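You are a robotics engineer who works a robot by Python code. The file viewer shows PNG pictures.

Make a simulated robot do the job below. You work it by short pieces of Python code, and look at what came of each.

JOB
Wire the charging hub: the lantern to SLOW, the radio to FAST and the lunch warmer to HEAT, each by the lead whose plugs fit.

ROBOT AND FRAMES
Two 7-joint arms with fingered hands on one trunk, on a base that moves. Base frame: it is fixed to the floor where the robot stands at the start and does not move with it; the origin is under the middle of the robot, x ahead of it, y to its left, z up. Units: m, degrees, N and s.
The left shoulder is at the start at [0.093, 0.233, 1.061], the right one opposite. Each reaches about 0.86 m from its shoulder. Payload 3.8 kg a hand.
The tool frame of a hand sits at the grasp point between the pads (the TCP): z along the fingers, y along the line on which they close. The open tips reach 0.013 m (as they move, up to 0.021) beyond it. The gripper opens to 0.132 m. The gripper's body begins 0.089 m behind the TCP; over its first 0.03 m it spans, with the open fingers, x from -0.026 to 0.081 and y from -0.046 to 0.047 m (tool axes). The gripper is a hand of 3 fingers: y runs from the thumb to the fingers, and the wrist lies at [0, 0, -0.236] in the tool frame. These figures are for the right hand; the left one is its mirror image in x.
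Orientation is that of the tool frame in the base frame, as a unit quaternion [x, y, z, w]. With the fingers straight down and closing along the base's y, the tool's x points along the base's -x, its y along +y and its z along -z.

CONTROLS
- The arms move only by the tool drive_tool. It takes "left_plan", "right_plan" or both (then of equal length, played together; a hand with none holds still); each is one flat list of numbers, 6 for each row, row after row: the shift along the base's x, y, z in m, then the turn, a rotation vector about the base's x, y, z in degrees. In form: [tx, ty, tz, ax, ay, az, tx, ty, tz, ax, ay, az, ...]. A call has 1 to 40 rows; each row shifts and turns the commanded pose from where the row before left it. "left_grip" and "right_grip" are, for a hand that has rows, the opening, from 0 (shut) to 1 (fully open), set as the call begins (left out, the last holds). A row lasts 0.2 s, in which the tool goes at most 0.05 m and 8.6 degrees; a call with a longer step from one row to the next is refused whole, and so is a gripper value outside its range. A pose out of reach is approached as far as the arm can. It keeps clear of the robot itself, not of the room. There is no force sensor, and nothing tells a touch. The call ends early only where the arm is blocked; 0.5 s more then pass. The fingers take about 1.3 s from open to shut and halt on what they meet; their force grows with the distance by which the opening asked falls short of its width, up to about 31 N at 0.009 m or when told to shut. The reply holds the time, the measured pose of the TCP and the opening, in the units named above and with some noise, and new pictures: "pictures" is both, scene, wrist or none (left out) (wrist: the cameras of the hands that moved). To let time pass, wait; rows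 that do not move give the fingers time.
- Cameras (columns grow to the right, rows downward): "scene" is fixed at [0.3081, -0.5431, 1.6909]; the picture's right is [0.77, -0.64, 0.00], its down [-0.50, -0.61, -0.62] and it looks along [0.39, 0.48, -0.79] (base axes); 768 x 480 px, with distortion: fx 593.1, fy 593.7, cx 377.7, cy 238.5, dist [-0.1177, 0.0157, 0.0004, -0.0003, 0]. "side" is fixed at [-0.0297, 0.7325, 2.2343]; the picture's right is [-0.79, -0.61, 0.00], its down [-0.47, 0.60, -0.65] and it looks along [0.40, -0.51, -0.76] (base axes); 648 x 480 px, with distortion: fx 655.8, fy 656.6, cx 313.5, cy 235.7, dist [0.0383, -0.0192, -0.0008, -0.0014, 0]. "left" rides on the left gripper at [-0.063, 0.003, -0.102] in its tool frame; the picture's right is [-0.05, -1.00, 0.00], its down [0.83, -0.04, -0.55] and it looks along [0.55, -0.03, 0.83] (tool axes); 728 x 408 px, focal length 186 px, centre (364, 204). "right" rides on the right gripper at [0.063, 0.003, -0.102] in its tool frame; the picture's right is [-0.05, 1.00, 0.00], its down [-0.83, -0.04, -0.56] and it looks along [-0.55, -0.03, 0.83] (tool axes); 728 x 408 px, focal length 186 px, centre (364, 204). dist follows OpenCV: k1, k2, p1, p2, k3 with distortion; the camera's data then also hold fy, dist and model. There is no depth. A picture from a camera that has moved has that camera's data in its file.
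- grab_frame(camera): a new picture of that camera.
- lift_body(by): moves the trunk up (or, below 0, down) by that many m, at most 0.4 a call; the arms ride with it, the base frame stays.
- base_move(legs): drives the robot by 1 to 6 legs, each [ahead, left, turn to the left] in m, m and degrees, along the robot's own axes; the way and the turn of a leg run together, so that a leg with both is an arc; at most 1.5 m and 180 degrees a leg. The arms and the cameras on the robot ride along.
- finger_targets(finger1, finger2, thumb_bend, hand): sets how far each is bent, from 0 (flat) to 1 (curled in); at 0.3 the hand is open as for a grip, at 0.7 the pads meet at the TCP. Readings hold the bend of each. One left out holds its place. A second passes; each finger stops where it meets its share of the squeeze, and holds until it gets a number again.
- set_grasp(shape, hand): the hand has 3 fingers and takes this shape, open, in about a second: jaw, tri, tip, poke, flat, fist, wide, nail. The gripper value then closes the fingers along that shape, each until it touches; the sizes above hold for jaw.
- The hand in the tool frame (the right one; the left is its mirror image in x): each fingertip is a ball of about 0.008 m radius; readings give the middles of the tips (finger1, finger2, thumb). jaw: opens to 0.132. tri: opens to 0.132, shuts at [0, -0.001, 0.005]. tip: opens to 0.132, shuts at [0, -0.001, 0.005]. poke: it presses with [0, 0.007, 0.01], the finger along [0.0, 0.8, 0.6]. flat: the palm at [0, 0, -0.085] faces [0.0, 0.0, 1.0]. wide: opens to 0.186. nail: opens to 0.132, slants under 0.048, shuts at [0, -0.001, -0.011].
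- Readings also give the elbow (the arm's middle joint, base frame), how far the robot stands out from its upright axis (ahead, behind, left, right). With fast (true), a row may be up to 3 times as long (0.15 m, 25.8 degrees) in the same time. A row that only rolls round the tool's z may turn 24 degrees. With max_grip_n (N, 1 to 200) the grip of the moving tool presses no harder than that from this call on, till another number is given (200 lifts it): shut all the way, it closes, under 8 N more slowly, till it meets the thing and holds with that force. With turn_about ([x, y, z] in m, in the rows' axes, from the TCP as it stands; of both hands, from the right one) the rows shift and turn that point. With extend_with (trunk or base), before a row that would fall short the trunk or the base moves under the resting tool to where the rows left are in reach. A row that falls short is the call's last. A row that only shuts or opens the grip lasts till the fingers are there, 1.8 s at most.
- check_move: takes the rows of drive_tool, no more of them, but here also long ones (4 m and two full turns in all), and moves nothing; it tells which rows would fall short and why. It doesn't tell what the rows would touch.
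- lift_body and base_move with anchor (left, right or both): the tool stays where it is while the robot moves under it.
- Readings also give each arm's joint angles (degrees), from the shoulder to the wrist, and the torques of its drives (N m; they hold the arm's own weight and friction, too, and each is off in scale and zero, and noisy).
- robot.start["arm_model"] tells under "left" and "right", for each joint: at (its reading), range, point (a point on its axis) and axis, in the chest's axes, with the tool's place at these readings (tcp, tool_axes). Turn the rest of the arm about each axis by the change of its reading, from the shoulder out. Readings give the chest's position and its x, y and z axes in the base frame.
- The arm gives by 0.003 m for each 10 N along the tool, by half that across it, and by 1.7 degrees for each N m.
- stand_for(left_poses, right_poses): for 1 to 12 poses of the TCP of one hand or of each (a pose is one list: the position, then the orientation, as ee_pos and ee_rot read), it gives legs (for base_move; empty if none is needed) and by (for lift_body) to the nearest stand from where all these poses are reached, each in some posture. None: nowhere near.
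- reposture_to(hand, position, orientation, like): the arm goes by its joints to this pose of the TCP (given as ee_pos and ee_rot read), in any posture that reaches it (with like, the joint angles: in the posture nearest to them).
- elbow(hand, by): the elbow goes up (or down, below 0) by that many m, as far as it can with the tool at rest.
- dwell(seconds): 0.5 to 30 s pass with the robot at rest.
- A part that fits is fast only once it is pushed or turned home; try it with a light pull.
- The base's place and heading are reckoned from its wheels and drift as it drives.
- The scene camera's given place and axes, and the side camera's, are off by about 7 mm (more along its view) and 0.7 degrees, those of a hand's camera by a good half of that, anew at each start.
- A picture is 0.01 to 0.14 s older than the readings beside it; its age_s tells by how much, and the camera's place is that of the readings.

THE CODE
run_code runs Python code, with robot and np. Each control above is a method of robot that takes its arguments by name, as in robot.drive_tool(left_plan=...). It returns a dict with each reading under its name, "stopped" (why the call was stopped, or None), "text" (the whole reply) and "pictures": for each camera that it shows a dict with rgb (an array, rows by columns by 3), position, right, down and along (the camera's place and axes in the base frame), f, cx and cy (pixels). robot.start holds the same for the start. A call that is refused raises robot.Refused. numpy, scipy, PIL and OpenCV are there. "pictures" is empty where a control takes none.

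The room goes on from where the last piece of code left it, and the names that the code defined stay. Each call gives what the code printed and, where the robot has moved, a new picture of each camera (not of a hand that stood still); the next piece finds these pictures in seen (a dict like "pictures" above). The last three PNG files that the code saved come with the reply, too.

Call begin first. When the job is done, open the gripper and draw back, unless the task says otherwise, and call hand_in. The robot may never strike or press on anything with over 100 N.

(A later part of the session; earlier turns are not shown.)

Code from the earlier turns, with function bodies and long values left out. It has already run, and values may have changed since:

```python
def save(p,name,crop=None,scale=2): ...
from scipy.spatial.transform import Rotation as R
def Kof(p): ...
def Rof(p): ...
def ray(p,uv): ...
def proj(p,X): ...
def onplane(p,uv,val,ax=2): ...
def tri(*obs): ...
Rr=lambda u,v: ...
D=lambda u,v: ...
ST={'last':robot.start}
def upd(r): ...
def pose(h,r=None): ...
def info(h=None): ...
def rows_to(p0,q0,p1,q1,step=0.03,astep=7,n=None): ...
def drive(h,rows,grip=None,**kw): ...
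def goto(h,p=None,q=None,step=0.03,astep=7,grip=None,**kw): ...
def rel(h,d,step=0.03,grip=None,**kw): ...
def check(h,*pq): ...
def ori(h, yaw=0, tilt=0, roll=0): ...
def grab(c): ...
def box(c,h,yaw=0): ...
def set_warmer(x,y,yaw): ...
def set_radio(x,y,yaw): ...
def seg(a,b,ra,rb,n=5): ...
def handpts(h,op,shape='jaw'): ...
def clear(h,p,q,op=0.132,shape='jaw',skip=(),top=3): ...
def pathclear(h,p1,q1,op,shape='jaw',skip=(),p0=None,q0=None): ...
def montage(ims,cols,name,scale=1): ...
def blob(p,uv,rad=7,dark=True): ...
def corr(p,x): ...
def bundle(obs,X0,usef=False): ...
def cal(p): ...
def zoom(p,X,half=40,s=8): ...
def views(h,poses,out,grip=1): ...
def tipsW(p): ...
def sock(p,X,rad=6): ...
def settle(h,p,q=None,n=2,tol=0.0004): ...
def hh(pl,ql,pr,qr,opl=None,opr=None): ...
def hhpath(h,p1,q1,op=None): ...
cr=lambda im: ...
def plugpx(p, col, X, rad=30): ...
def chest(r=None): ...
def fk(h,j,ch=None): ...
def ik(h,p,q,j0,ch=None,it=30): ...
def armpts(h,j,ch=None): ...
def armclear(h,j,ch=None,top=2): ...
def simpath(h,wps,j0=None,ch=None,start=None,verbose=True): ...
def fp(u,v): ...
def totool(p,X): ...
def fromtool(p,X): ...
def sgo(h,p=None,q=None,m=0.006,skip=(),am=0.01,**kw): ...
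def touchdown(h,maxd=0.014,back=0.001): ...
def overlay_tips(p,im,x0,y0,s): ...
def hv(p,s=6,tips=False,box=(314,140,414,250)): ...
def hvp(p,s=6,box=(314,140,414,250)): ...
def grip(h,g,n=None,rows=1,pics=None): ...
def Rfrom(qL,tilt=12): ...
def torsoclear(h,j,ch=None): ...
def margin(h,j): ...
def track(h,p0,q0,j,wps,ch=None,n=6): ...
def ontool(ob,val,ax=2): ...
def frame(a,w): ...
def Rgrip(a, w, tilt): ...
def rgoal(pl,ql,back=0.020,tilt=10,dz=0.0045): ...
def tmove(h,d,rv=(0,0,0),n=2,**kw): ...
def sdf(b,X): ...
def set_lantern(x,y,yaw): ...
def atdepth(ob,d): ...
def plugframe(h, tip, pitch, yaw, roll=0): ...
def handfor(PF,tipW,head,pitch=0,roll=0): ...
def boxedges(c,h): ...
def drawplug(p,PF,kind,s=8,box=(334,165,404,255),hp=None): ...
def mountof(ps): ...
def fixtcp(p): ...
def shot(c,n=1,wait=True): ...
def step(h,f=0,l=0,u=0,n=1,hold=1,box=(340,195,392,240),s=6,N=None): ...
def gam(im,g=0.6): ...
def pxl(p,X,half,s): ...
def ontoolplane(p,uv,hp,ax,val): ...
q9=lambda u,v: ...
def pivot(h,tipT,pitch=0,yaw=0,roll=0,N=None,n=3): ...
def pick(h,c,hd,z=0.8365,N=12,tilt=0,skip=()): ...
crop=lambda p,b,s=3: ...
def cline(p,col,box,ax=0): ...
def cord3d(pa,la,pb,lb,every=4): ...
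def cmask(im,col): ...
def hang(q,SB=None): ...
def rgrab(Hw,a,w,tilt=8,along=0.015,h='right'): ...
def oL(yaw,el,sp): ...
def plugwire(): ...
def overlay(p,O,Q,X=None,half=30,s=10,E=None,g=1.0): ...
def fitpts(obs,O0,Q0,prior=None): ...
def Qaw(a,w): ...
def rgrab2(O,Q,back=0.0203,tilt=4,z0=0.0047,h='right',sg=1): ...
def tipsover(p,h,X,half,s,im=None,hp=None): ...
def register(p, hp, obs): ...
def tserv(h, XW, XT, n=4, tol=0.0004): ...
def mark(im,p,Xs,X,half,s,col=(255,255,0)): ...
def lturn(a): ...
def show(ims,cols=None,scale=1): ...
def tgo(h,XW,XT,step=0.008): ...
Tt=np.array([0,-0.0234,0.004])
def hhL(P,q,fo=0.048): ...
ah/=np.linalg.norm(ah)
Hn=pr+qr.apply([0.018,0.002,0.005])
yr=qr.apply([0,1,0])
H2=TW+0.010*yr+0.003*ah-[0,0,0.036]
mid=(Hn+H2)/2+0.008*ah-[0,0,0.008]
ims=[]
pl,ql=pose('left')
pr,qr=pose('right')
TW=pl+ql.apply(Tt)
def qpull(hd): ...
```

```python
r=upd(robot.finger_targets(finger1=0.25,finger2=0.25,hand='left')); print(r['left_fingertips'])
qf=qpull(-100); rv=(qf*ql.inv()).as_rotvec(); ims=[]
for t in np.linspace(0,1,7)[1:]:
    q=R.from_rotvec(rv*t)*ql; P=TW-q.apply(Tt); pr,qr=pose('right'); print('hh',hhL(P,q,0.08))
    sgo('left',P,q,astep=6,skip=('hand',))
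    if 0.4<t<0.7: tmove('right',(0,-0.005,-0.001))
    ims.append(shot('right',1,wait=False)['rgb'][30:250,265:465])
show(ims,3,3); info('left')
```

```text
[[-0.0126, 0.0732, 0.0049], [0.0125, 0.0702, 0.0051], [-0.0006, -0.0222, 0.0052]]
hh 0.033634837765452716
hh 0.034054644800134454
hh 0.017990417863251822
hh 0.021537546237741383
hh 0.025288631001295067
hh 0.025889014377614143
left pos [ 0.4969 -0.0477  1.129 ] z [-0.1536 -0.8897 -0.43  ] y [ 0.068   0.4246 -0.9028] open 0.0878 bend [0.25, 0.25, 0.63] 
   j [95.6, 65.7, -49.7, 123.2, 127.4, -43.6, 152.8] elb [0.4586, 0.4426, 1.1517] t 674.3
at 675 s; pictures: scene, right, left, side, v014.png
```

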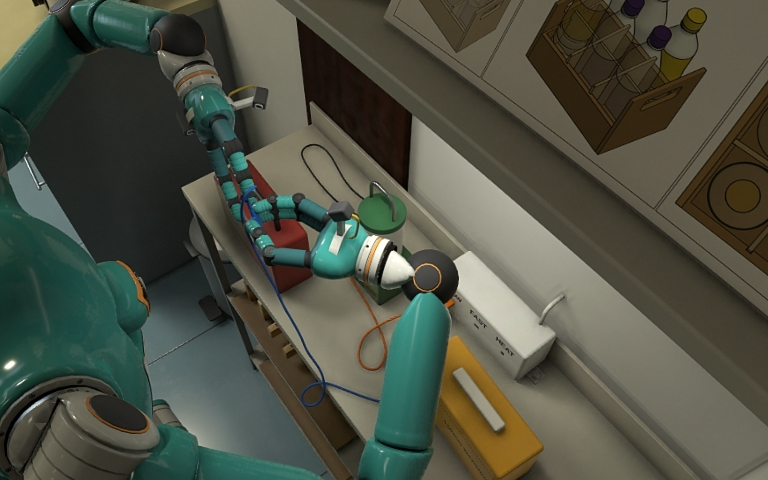

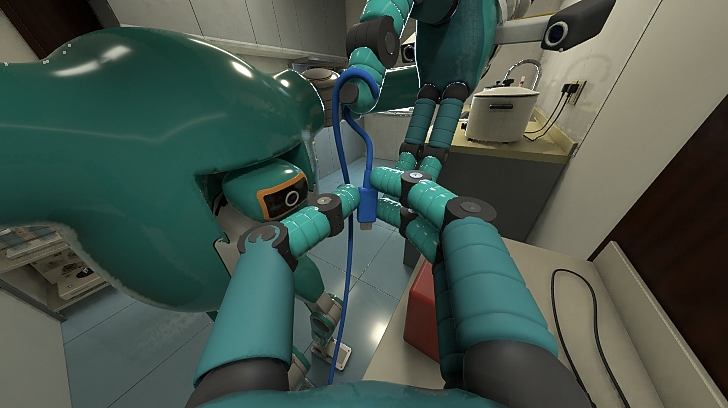

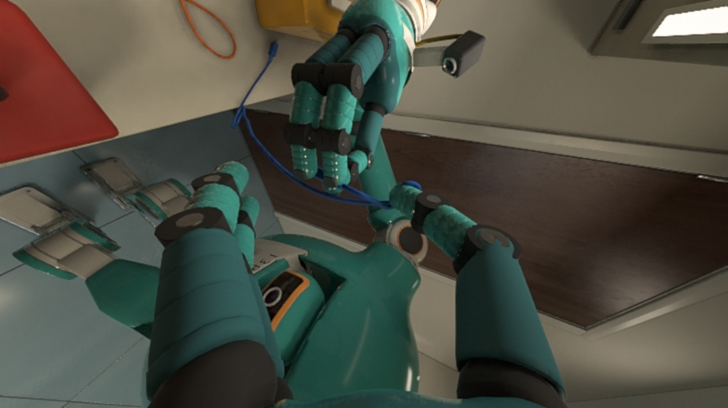

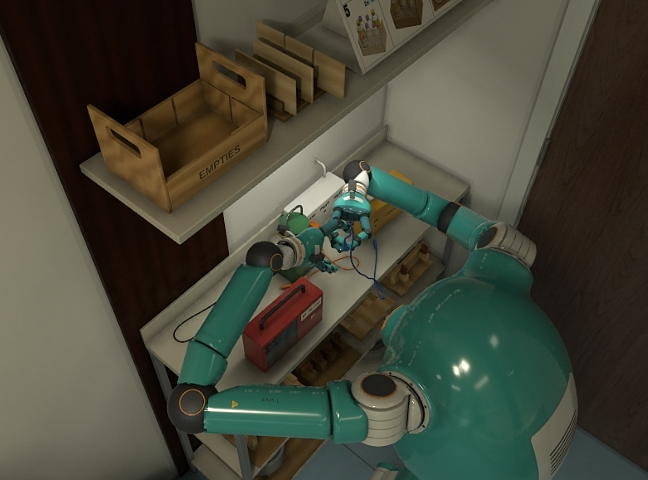

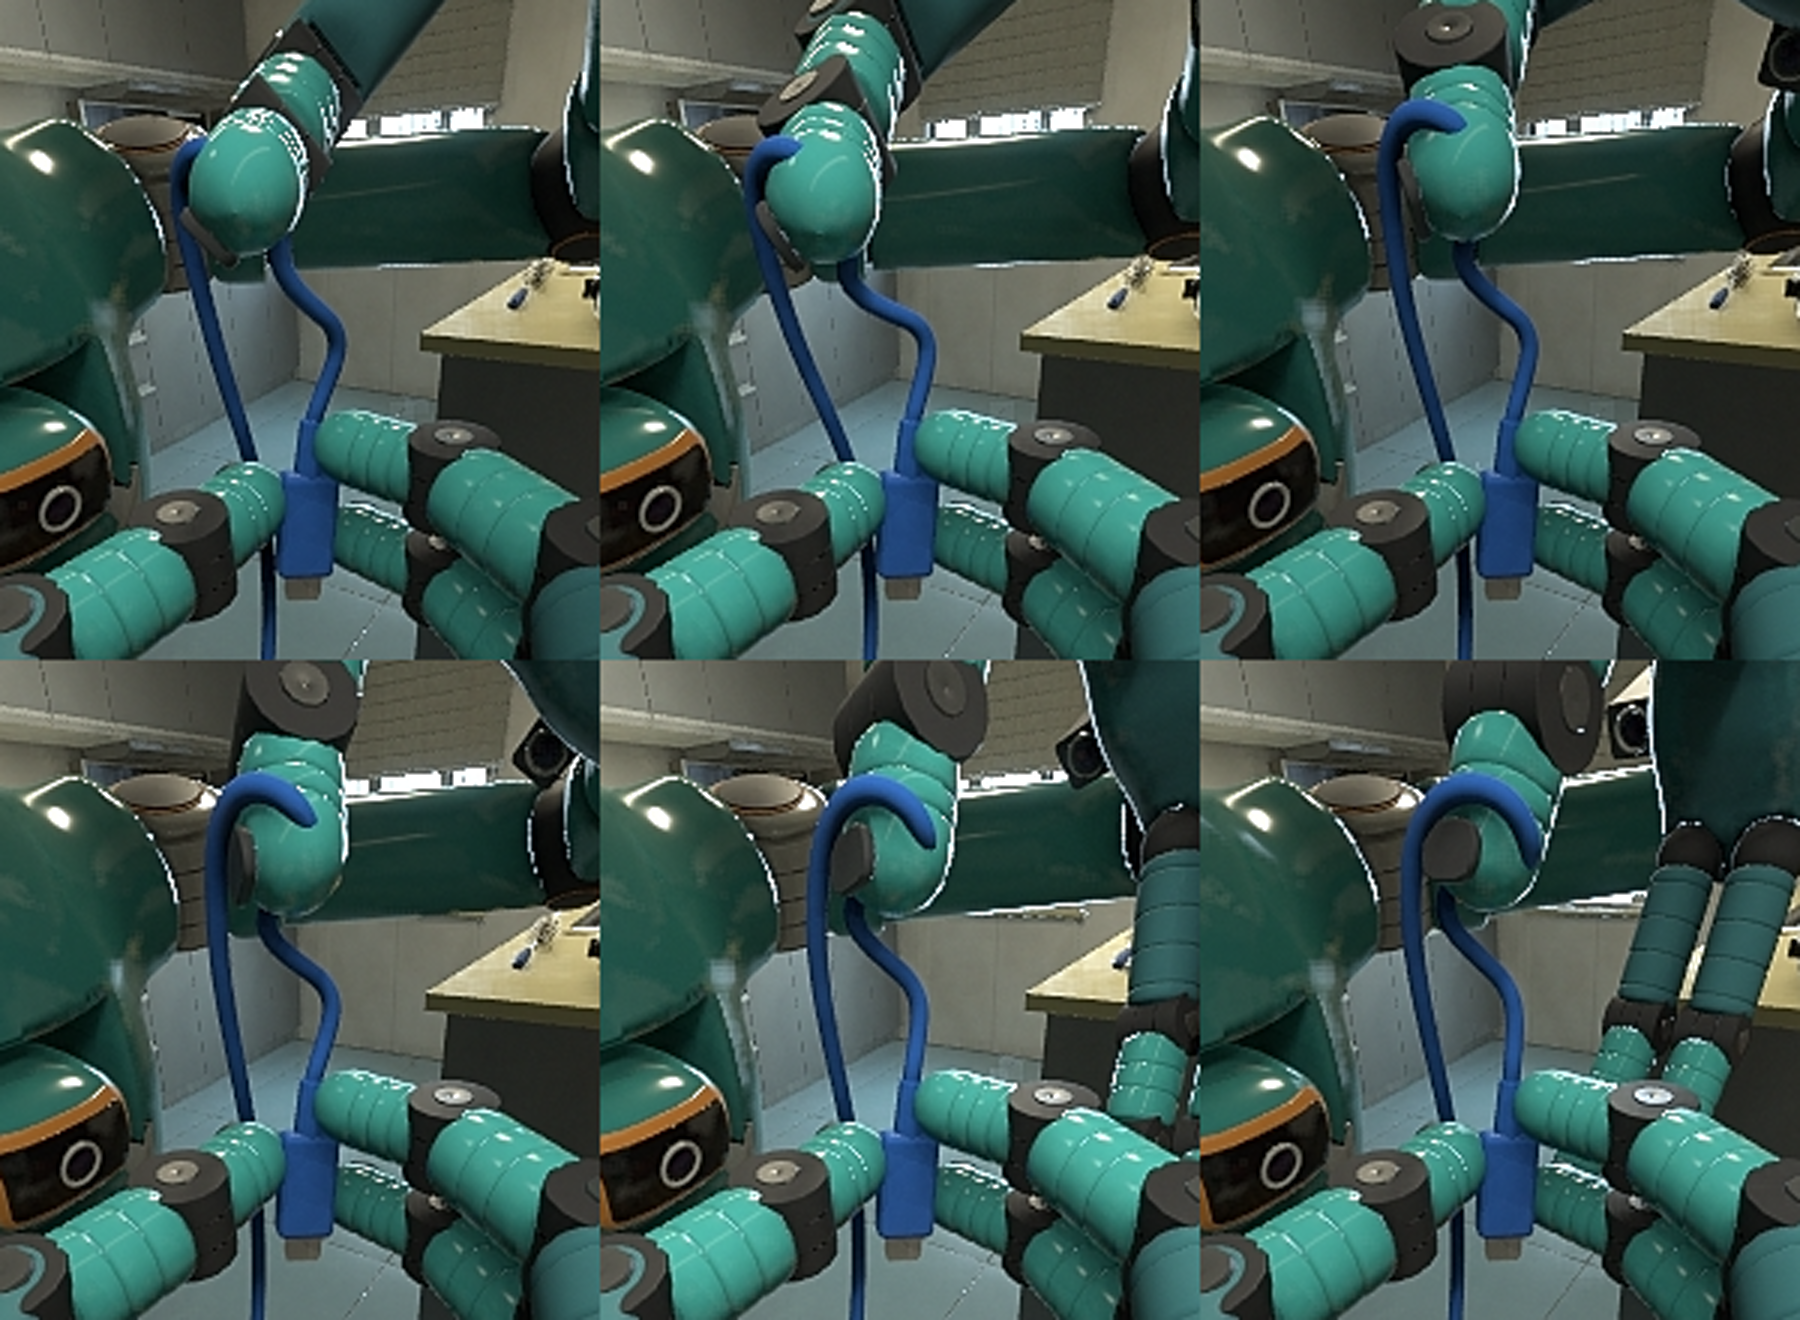

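```python
tmove('right',(0,0,0.006))
ims=[]; t0=ST['last']['right_joint torques'][4]
for i in range(12):
    drive('right',[[0,0,-0.0015,0,0,0]]*2+[[0]*6]); tq=ST['last']['right_joint torques'][4]
    b_=shot('right',1,wait=False); ims.append(b_['rgb'][20:250,285:445]); print(pose('right')[0],ST['last']['right_opening'],tq)
    if tq<-1.8: break
show(ims[-4:],4,3)
```

```text
[ 0.4929 -0.061   1.0873] 0.0074 0.34
[ 0.4929 -0.0615  1.085 ] 0.0074 0.13
[ 0.4927 -0.0626  1.0827] 0.0074 -0.02
[ 0.4921 -0.0626  1.0792] 0.0074 -0.25
[ 0.4938 -0.0621  1.0786] 0.0074 -0.77
[ 0.4932 -0.0616  1.073 ] 0.0074 0.43
[ 0.493  -0.0631  1.0705] 0.0074 0.38
[ 0.4929 -0.0619  1.0682] 0.0074 0.21
[ 0.4941 -0.0622  1.0643] 0.0074 -0.09
[ 0.4925 -0.0629  1.0606] 0.0074 -0.19
[ 0.4951 -0.0631  1.0584] 0.0074 -0.39
[ 0.4936 -0.0636  1.0575] 0.0074 -0.53
at 686 s; pictures: scene, right, left, side, v015.png
```

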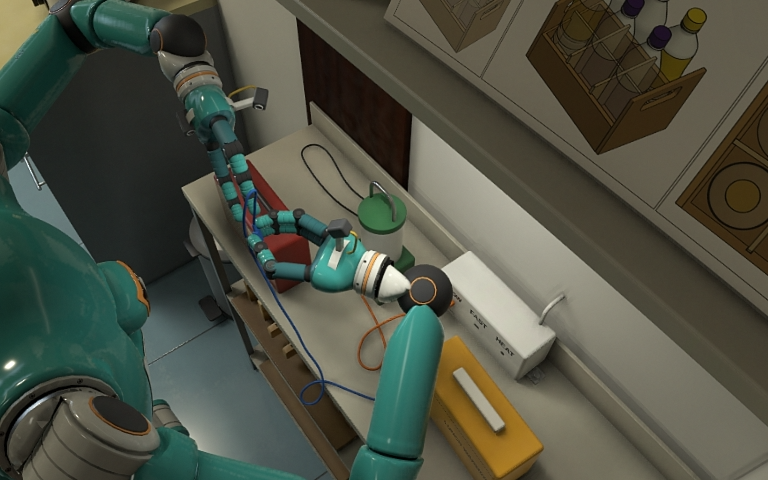

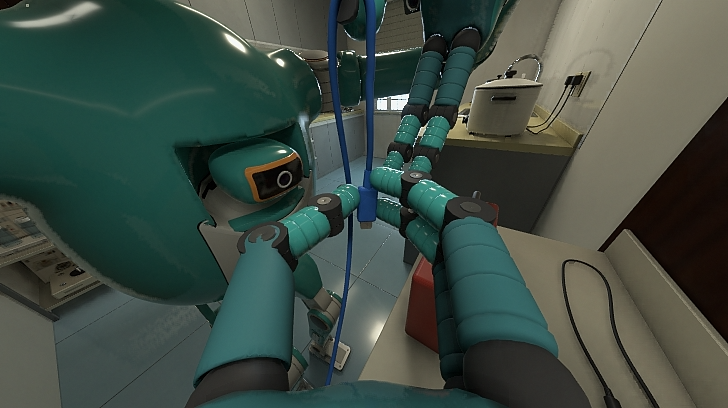

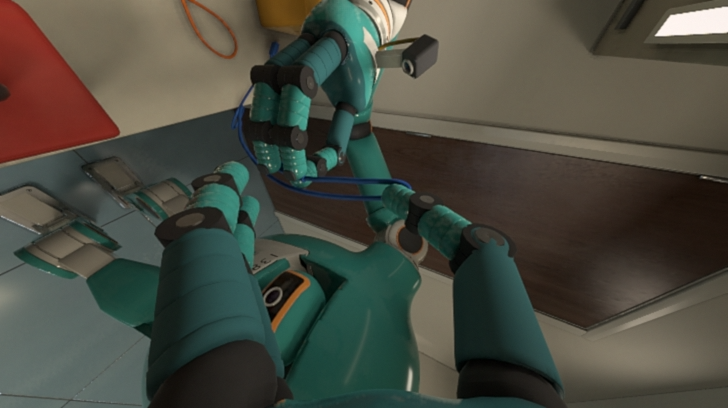

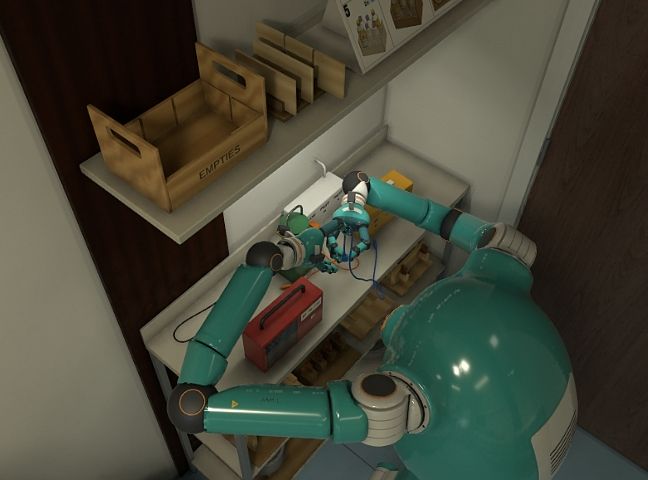

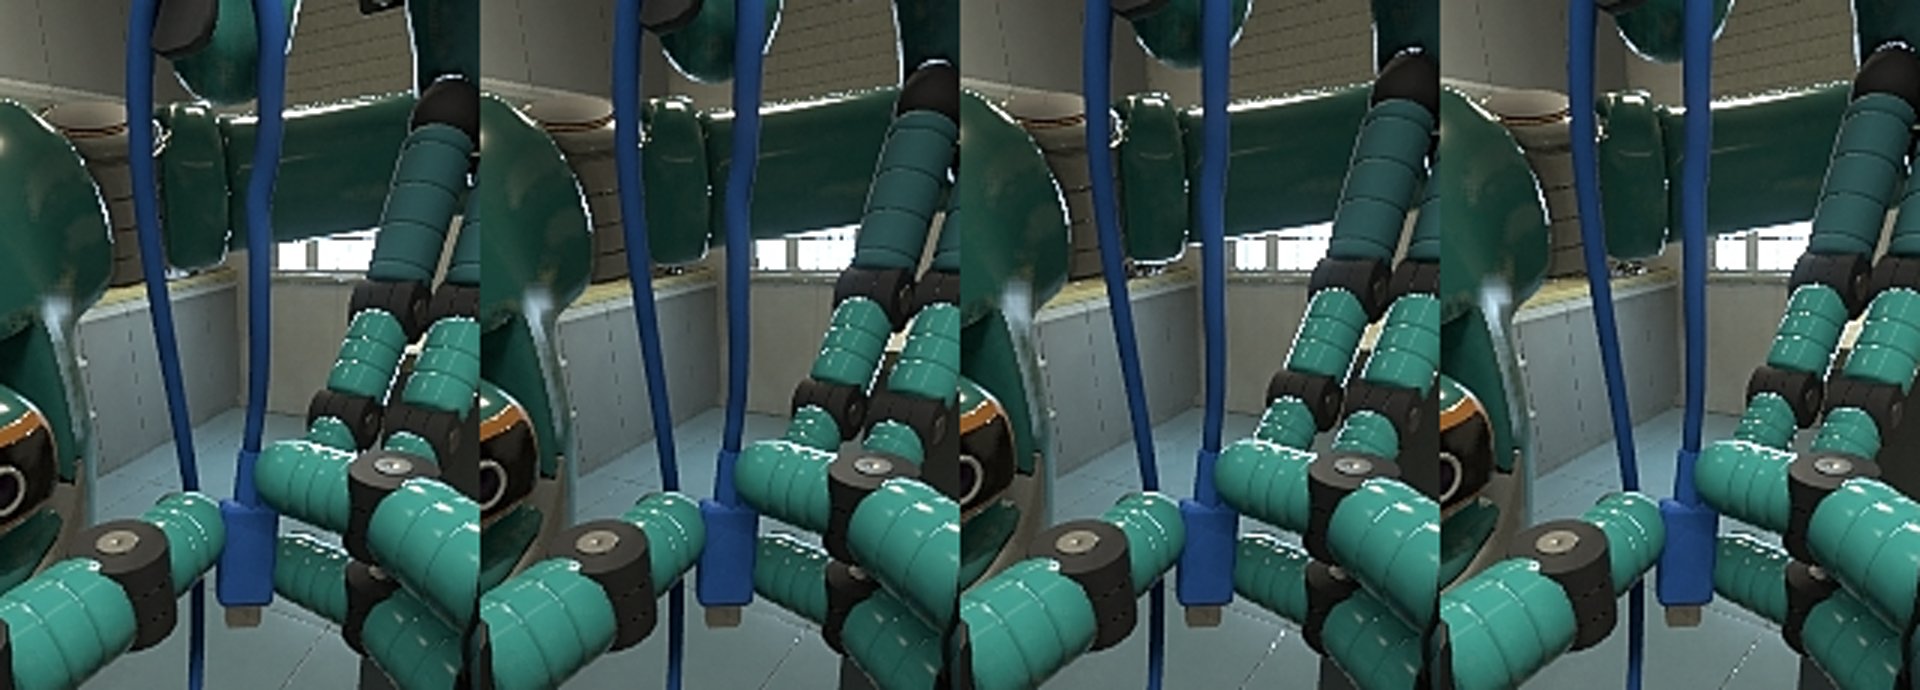

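```python
rel('right',(0,0,0.02),0.005)
pr,qr=pose('right'); pl,ql=pose('left'); zr=qr.apply([0,0,1]); ims=[]
for d in [(-0.03,0.025),(-0.045,0.06),(-0.045,0.095)]:
    pr_=pr+d[0]*zr+[0,0,d[1]]; pr0=pr; pr=pr_; print(hhL(pl,ql,0.075)); pr=pr0
    sgo('right',pr_,qr,step=0.006,skip=('hand',))
    ims.append(shot('right',1,wait=False)['rgb'][20:300,265:465])
show(ims,3,3)
```

```text
0.0298615583859798
0.024892327044258228
goto err right [ 0.0006  0.0007 -0.0036] 0.16203981168420628
0.024939248581205983
at 692 s; pictures: scene, right, left, side, v016.png
```

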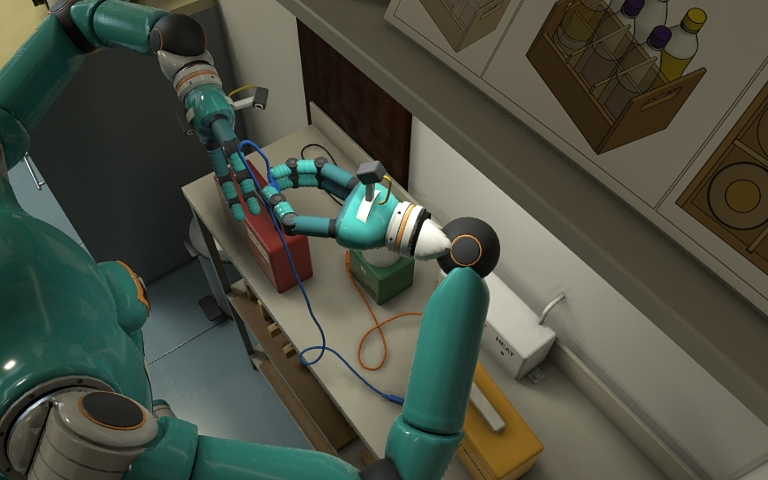

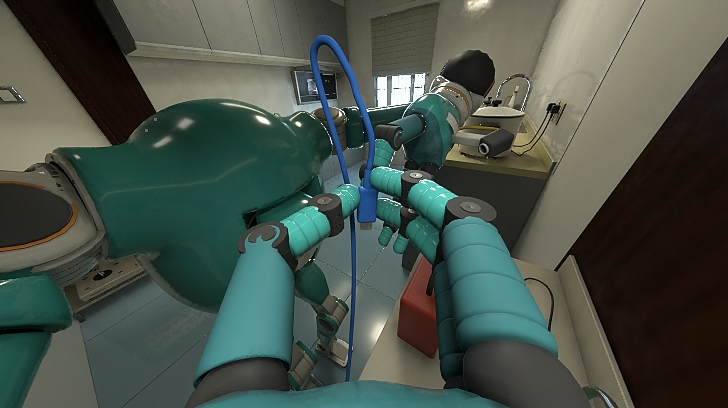

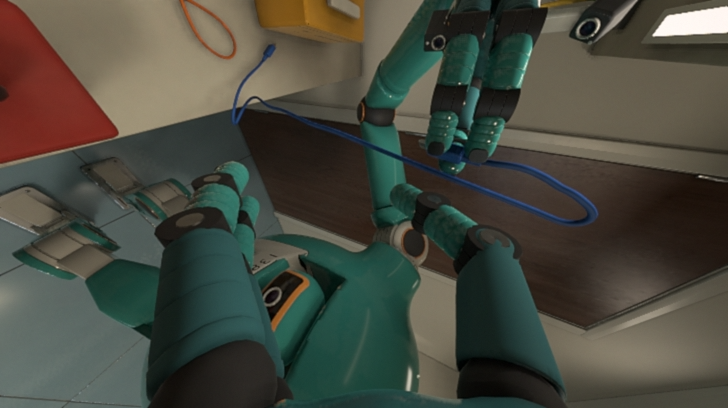

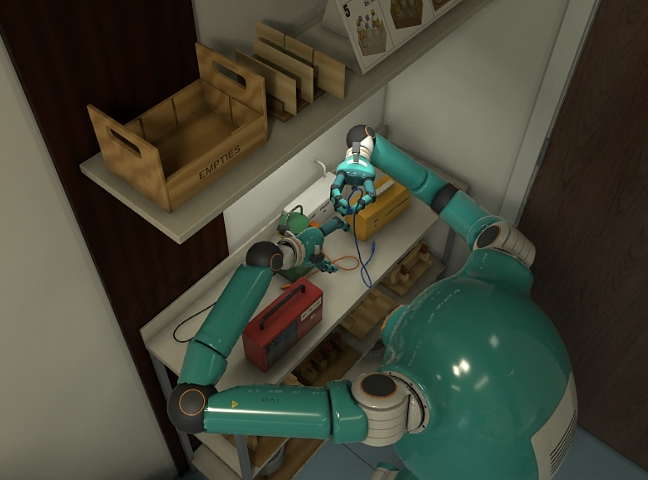

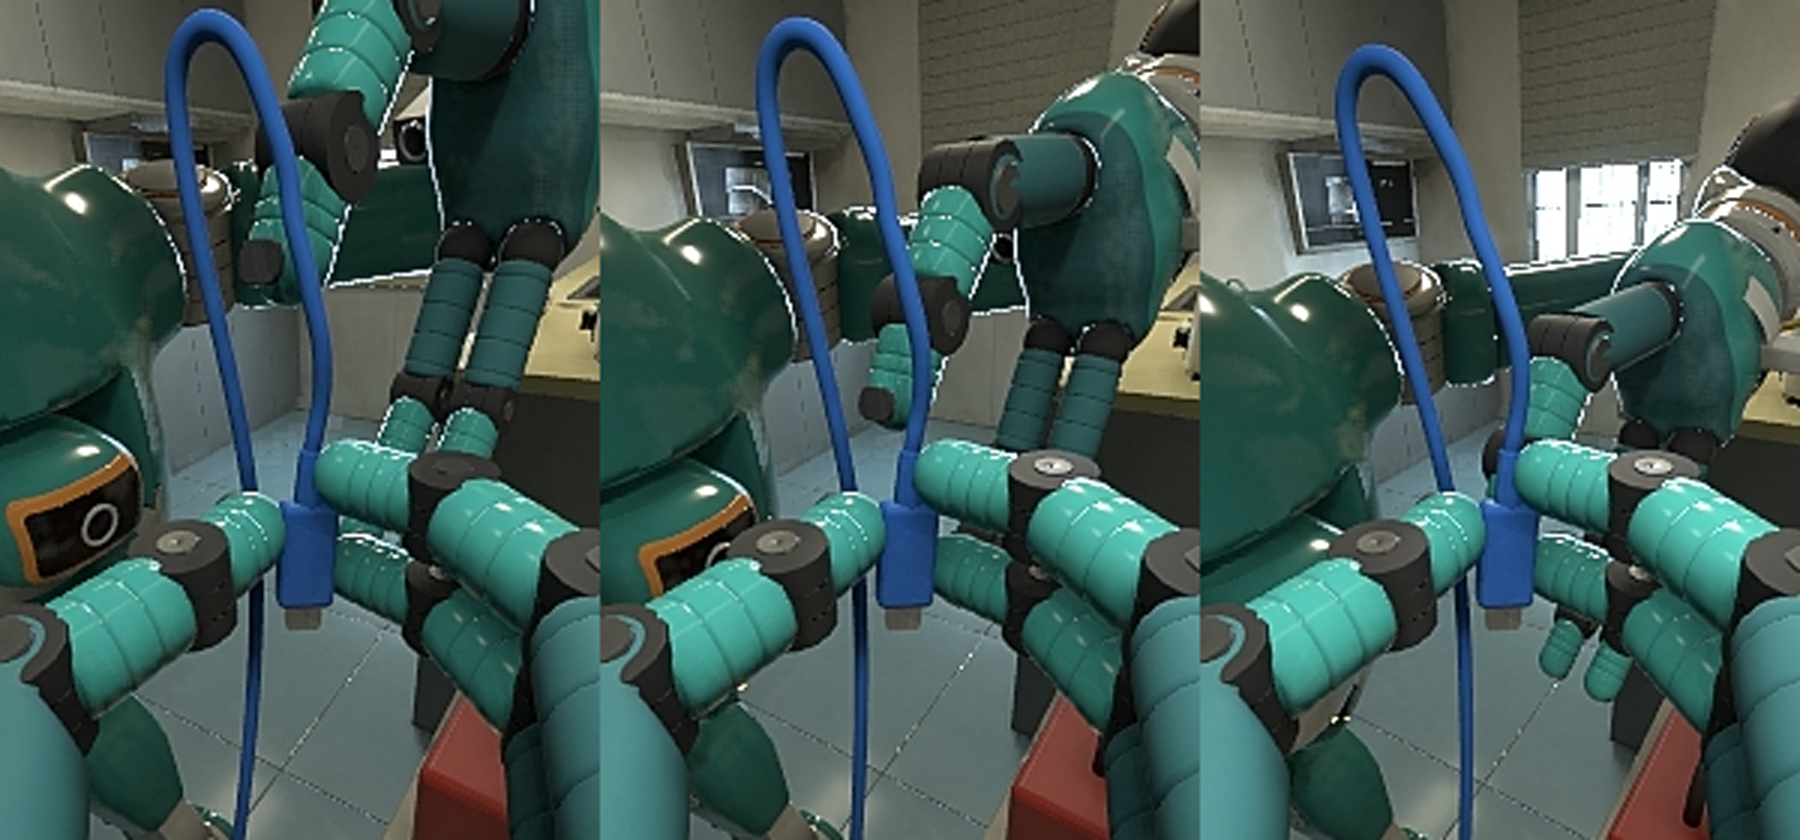

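```python
tmove('left',(0,0,-0.05),n=3)
grip('left',0.25)
pl,ql=pose('left')
for wp in [((0.53,0.03,1.15),oL(-90,15,-180)),((0.53,0.03,1.15),oL(-90,15,-90))]:
    sgo('left',*wp)
info('left')
route=[((0.56,-0.16,1.08),ori('right',-45,-60)),((0.58,-0.19,1.02),ori('right',-25,-25)),((0.58,-0.2,0.99),ori('right',0,0))]
simpath('right',route)
```

```text
grip 0.0341 [[-0.0116, 0.0235, 0.0048], [0.0114, 0.0257, 0.005], [0.0005, -0.0241, 0.0036]] [0.6, 0.6, 0.6]
left pos [0.5312 0.0299 1.1507] z [ 0.0037 -0.9676 -0.2526] y [ 0.0048 -0.2526  0.9676] open 0.0341 bend [0.6, 0.6, 0.6] 
   j [62.5, 51.4, -5.4, 124.9, 111.1, -64.0, -16.8] elb [0.4246, 0.4403, 0.9938] t 702.9
right [ 0.56 -0.16  1.08] j [  79.   55.  -24.   82.  137. -114.   21.] err 0.000 arm (0.063, 'wall') hand [(0.049, 'lhandle')] elb [ 0.47 -0.42  1.06]
right [ 0.58 -0.19  1.02] j [  92.   62.  -45.   92.  116. -115.   -4.] err 0.000 arm (0.063, 'wall') hand [(0.0381, 'ltop')] elb [ 0.47 -0.43  1.13]
right [ 0.58 -0.2   0.99] j [  89.   66.  -43.  115.   97. -108.  -21.] err 0.000 arm (0.092, 'shelf') hand [(0.0496, 'ltop')] elb [ 0.45 -0.45  1.13]
at 703 s; pictures: scene, left, side
```

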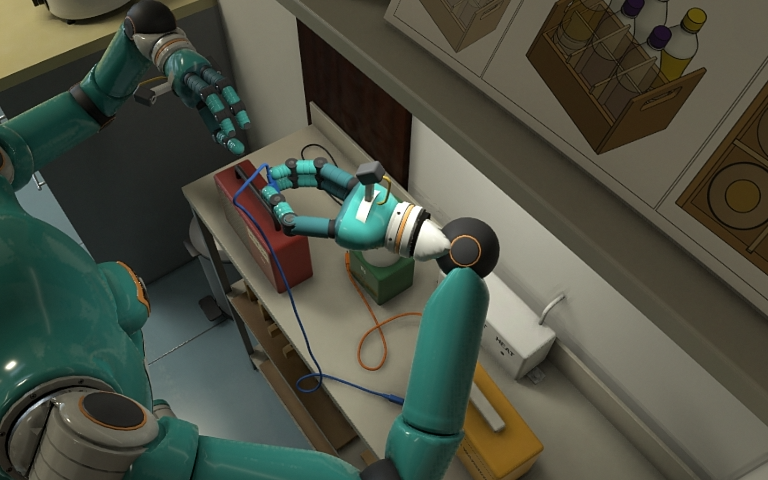

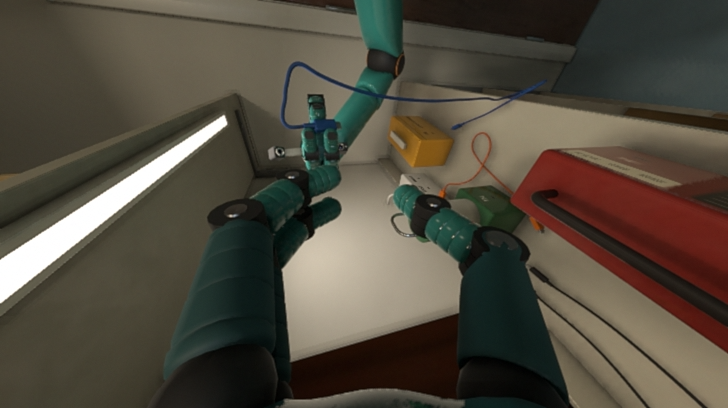

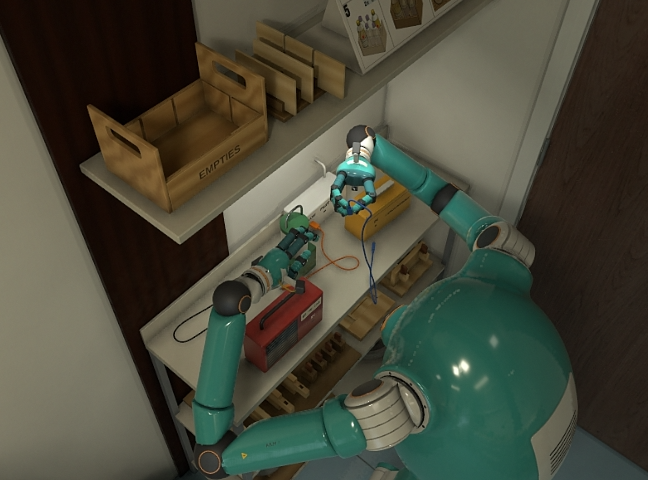

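```python
route=[((0.57,-0.17,1.10),ori('right',-60,-65)),((0.60,-0.21,1.04),ori('right',-30,-25)),((0.62,-0.23,1.0),ori('right',0,3))]
simpath('right',route); ims=[]
for p_,q_ in route:
    sgo('right',p_,q_,step=0.015,astep=6); ims.append(shot('side',1,wait=False)['rgb'][150:350,270:470])
info('right'); show(ims,3,3)
```

```text
right [ 0.57 -0.17  1.1 ] j [  71.   57.  -12.   87.  136. -106.   31.] err 0.000 arm (0.082, 'warmer') hand [(0.0644, 'lhandle')] elb [ 0.44 -0.45  1.04]
right [ 0.6  -0.21  1.04] j [  97.   65.  -49.   86.  118. -114.   -6.] err 0.000 arm (0.07, 'wall') hand [(0.0426, 'lhandle')] elb [ 0.47 -0.43  1.15]
right [ 0.62 -0.23  1.  ] j [  92.   71.  -48.  108.   95. -104.  -30.] err 0.000 arm (0.073, 'shelf') hand [(0.0456, 'ltop')] elb [ 0.44 -0.46  1.15]
right pos [ 0.6204 -0.2305  0.9992] z [ 0.0539  0.0062 -0.9985] y [-0.0062  1.      0.0058] open 0.0075 bend [0.68, 0.67, 0.68] 
   j [98.3, 74.0, -58.3, 108.7, 98.0, -97.7, -31.7] elb [0.4321, -0.4714, 1.1789] t 709.0
at 709 s; pictures: scene, right, side, v017.png
```

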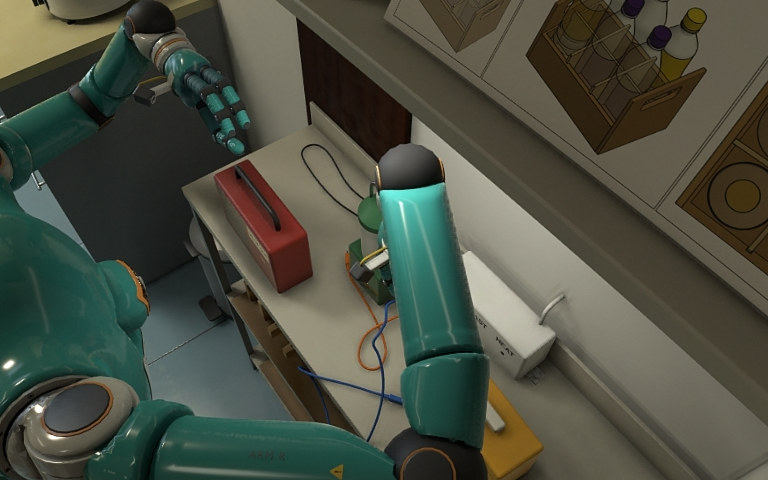

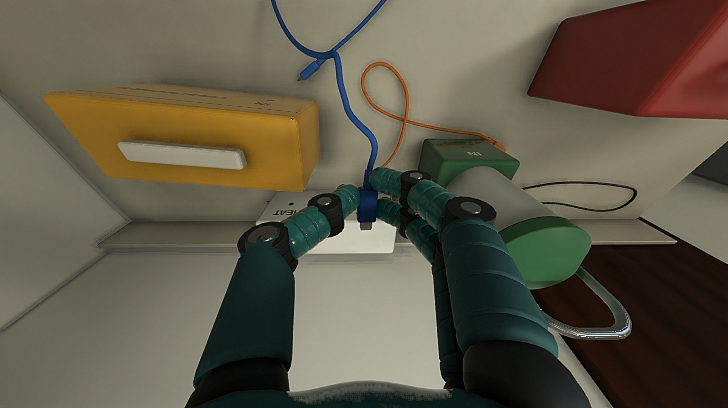

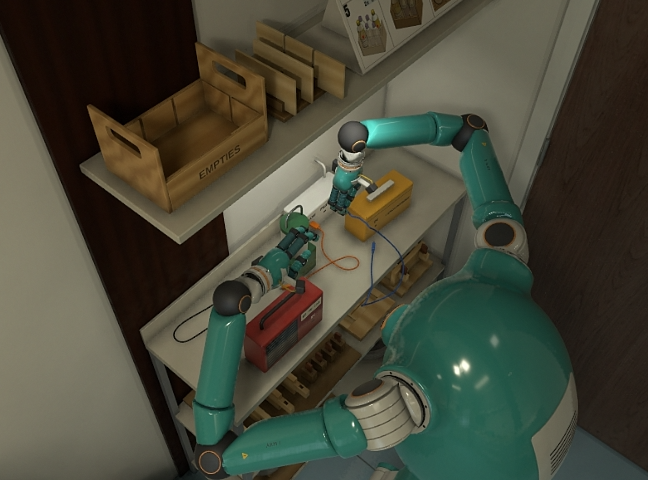

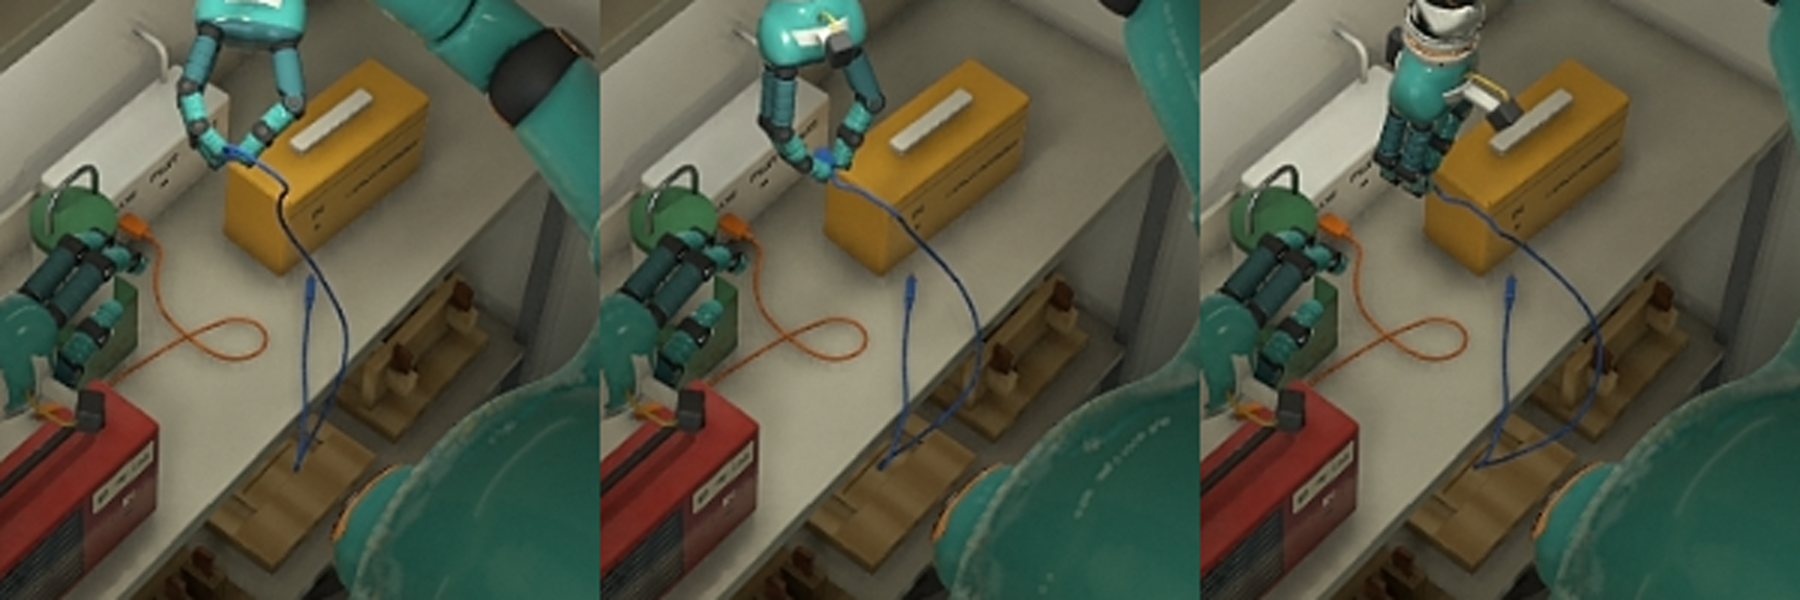

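```python
r0=shot('right',3)
PR=np.array([0.555,-0.19,1.05]); qR=ori('right',85,8)
qL=oL(-90,8,-80); cam=np.array([0.562,-0.055,1.05]); PLv=cam-qL.apply([-0.063,0.003,-0.102])
print(PLv,hh(PLv,qL,PR,qR)); simpath('right',[(PR,qR)]); simpath('left',[(PLv,qL)])
qL=oL(-90,8,-10); PLv=cam-qL.apply([-0.063,0.003,-0.102]);print(PLv,hh(PLv,qL,PR,qR)); simpath('left',[(PLv,qL)])
show(hv(r0,12,False,(335,160,400,240)))
```

```text
[ 0.6246 -0.1571  1.0437] 0.02104820573951087
right [ 0.555 -0.19   1.05 ] j [  98.   76.  -47.  117.  110. -100. -106.] err 0.000 arm (0.044, 'shelf') hand [(0.0393, 'shelf')] elb [ 0.42 -0.47  1.19]
left [ 0.6246 -0.1571  1.0437] j [ 68.  23. -29.  97.  93. -51. -47.] err 0.000 arm (-0.013, 'rhandle') hand [(-0.0035, 'ltop')] elb [0.46 0.29 0.94]
[ 0.5759 -0.1646  1.0967] 0.00980527964823764
left [ 0.5759 -0.1646  1.0967] j [ 71.  24. -29. 109.  84. -50. -99.] err 0.000 arm (0.021, 'radio') hand [(0.0507, 'lhandle')] elb [0.47 0.29 0.95]
at 709 s; pictures: scene, side, v018.png
```

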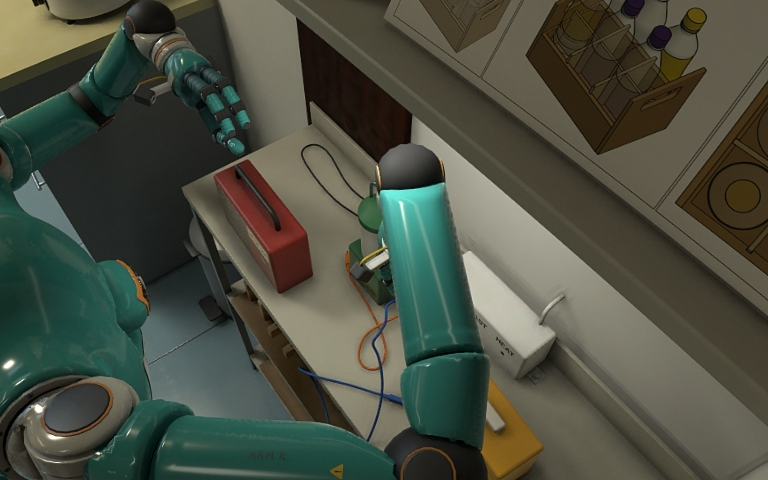

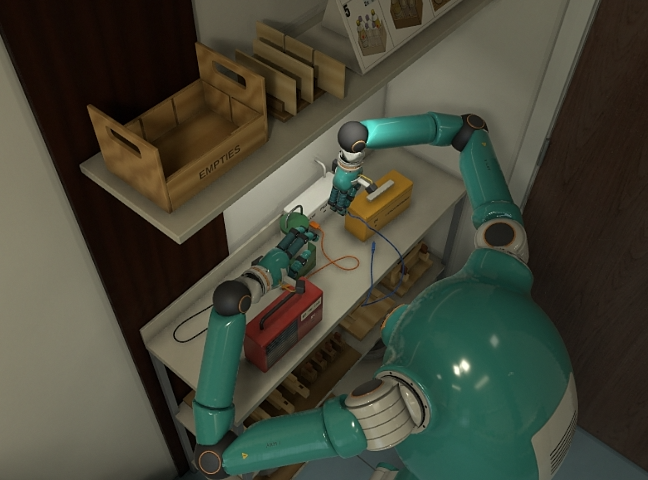

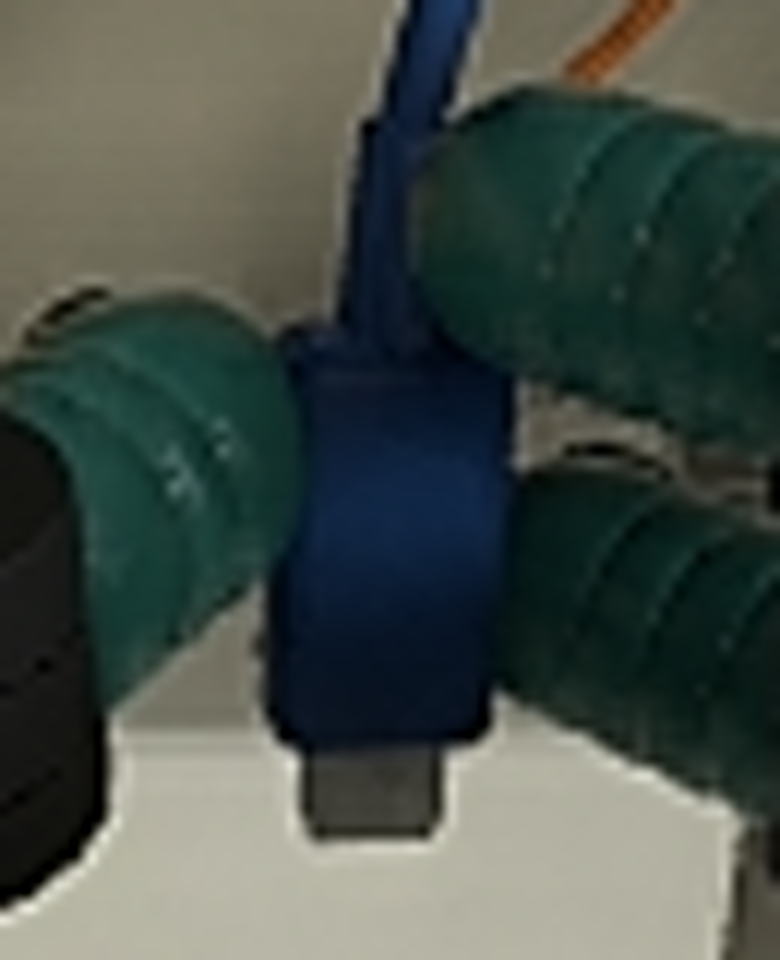

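```python
r=upd(robot.elbow(hand='left',by=0.12)); info('left')
route=[((0.60,-0.21,1.04),ori('right',-30,-25)),((0.58,-0.18,1.10),ori('right',-65,-65)),((0.57,-0.15,1.13),ori('right',-85,-88))]
for p_,q_ in route: sgo('right',p_,q_,step=0.015,astep=6)
info('right')
r1=shot('right',2); l1=shot('left',2); sc=shot('scene',2)
X=pose('right')[0]+[0,0,0.02]
show([zoom(r1,X,100,3)[0],zoom(l1,X,75,4)[0],zoom(sc,X,75,4)[0]],3)
```

```text
left pos [0.5311 0.0301 1.1517] z [-0.0035 -0.9673 -0.2538] y [ 0.0052 -0.2538  0.9672] open 0.0341 bend [0.6, 0.6, 0.6] 
   j [74.1, 77.1, -31.1, 125.2, 137.5, -40.1, -37.8] elb [0.3894, 0.5036, 1.1192] t 710.9
right pos [ 0.57   -0.1492  1.1301] z [-0.0879  0.9954 -0.038 ] y [ 0.9961  0.0879 -0.0017] open 0.0075 bend [0.68, 0.67, 0.68] 
   j [51.2, 79.0, -18.3, 107.2, 165.0, -60.6, 15.8] elb [0.3397, -0.529, 1.0774] t 716.8
at 718 s; pictures: scene, right, side, v019.png
```

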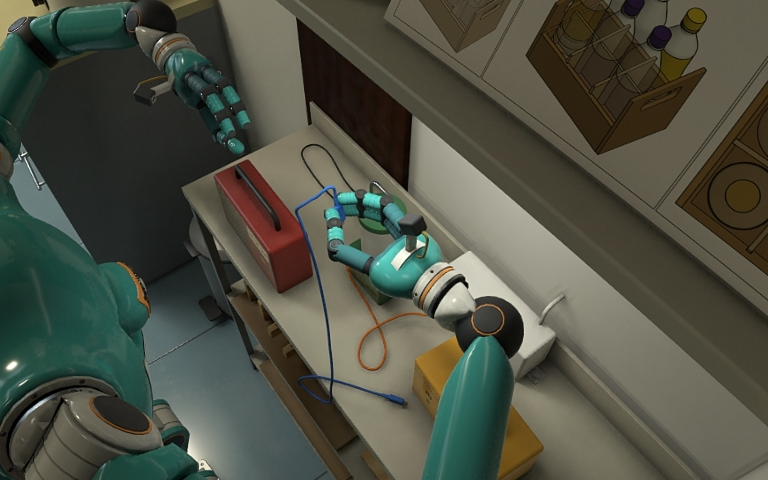

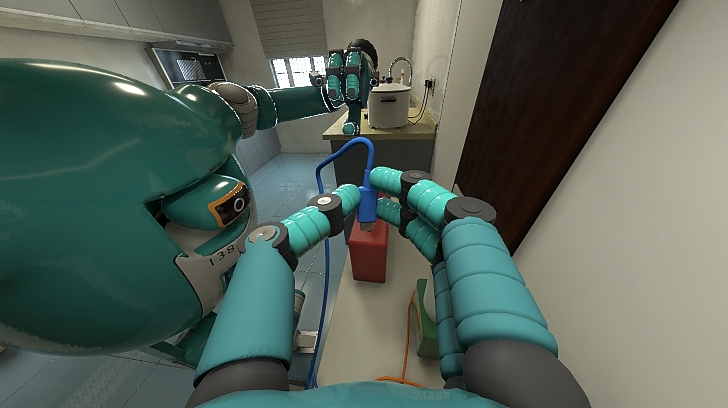

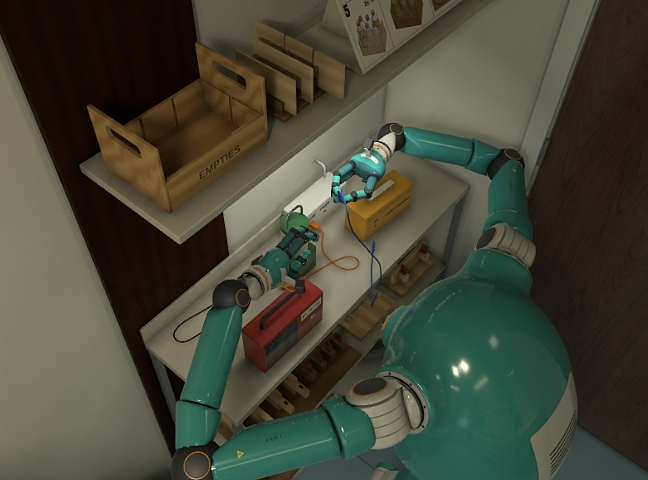

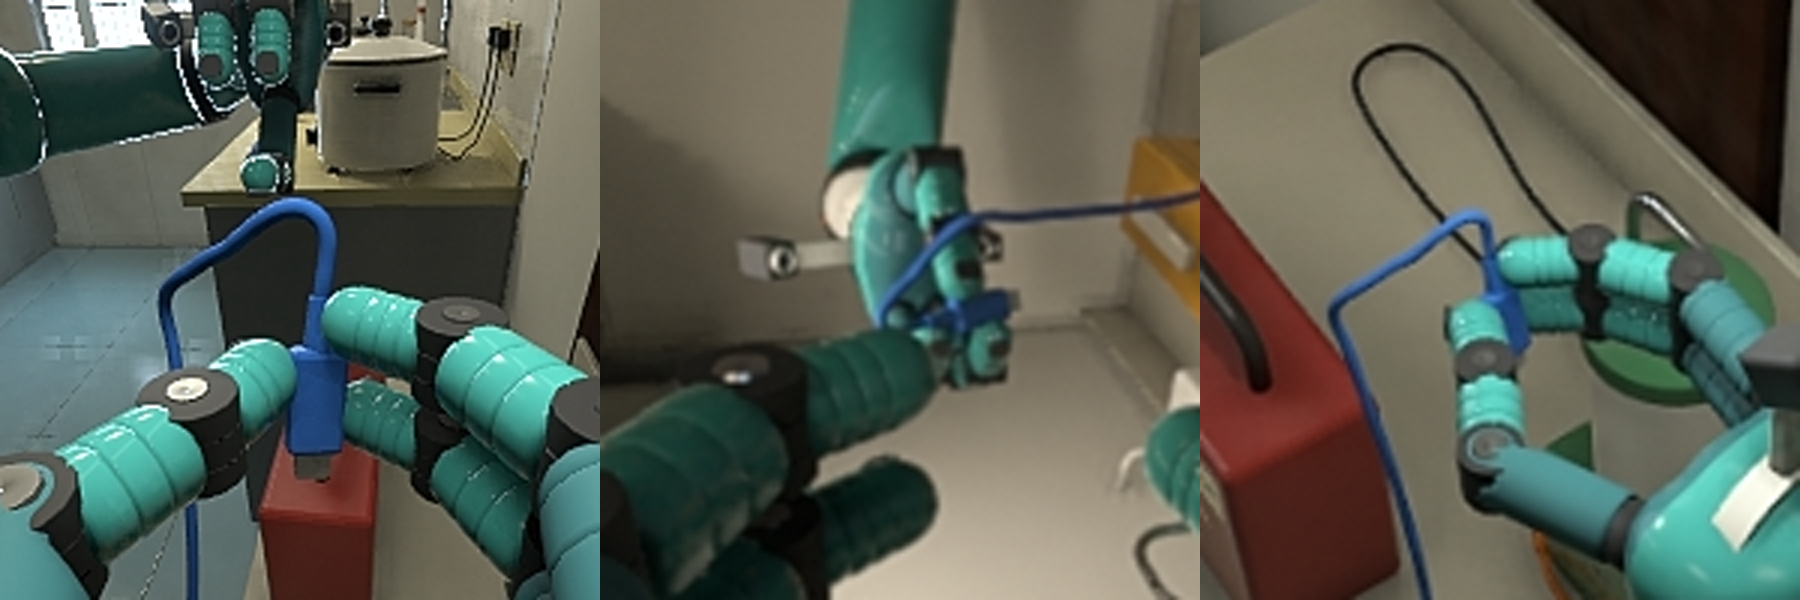

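```python
mr=zoom(r1,X,100,3)[1]; ml=zoom(l1,X,75,4)[1]; ms=zoom(sc,X,75,4)[1]
PTS=[]
for a,b,c in [((298,205),(883,325),(1470,215)),((235,243),(915,274),(1405,257)),((166,295),(965,220),(1337,305))]:
    P,e=tri(mr(*a),ml(*b)); P2,e2=tri(mr(*a),ms(*c)); print(P,e,P2,e2); PTS.append(P)
print(fromtool(r1,[0.018,0.002,0.009]))
```

```text
[ 0.5679 -0.1225  1.1604] [[0.7, -0.6], [0.2, -0.4]] [ 0.5717 -0.1296  1.1651] [[5.4, -5.1], [-1.5, 3.3]]
[ 0.5505 -0.1179  1.1498] [[-1.1, 0.3], [-0.1, 0.7]] [ 0.5541 -0.1206  1.1531] [[2.6, -3.0], [-0.6, 2.1]]
[ 0.5306 -0.1128  1.1343] [[1.0, 0.1], [-0.1, -0.6]] [ 0.5328 -0.1128  1.1378] [[2.8, -4.0], [-0.3, 3.1]]
[ 0.5717 -0.1391  1.1469]
at 718 s; pictures: none, as the robot has not moved
```

```python
xl=PTS[0]-PTS[2]; xl/=np.linalg.norm(xl); zl=np.array([-0.15,-1,-0.1]); zl-=xl*(zl@xl); zl/=np.linalg.norm(zl)
qL=R.from_matrix(np.array([xl,np.cross(zl,xl),zl]).T); PC=(PTS[0]*0.25+PTS[1]*0.5+PTS[2]*0.25)
PLc=PC-0.003*zl; print(PLc,hh(PLc,qL,*pose('right'),0.028))
sgo('left',PLc-0.04*zl,qL,grip=0.2)
l1=shot('left',2)
sgo('left',PLc-0.012*zl,qL,step=0.008); 
l2=shot('left',2); r2=shot('right',2)
show([zoom(l1,PC,50,6)[0],tipsover(l2,'left',PC,50,6,hp=l2),tipsover(r2,'left',PC,50,6,hp=l2)],3)
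```

```text
[ 0.5504 -0.1148  1.1489] 0.009843433996211771
at 723 s; pictures: scene, left, side, v020.png
```

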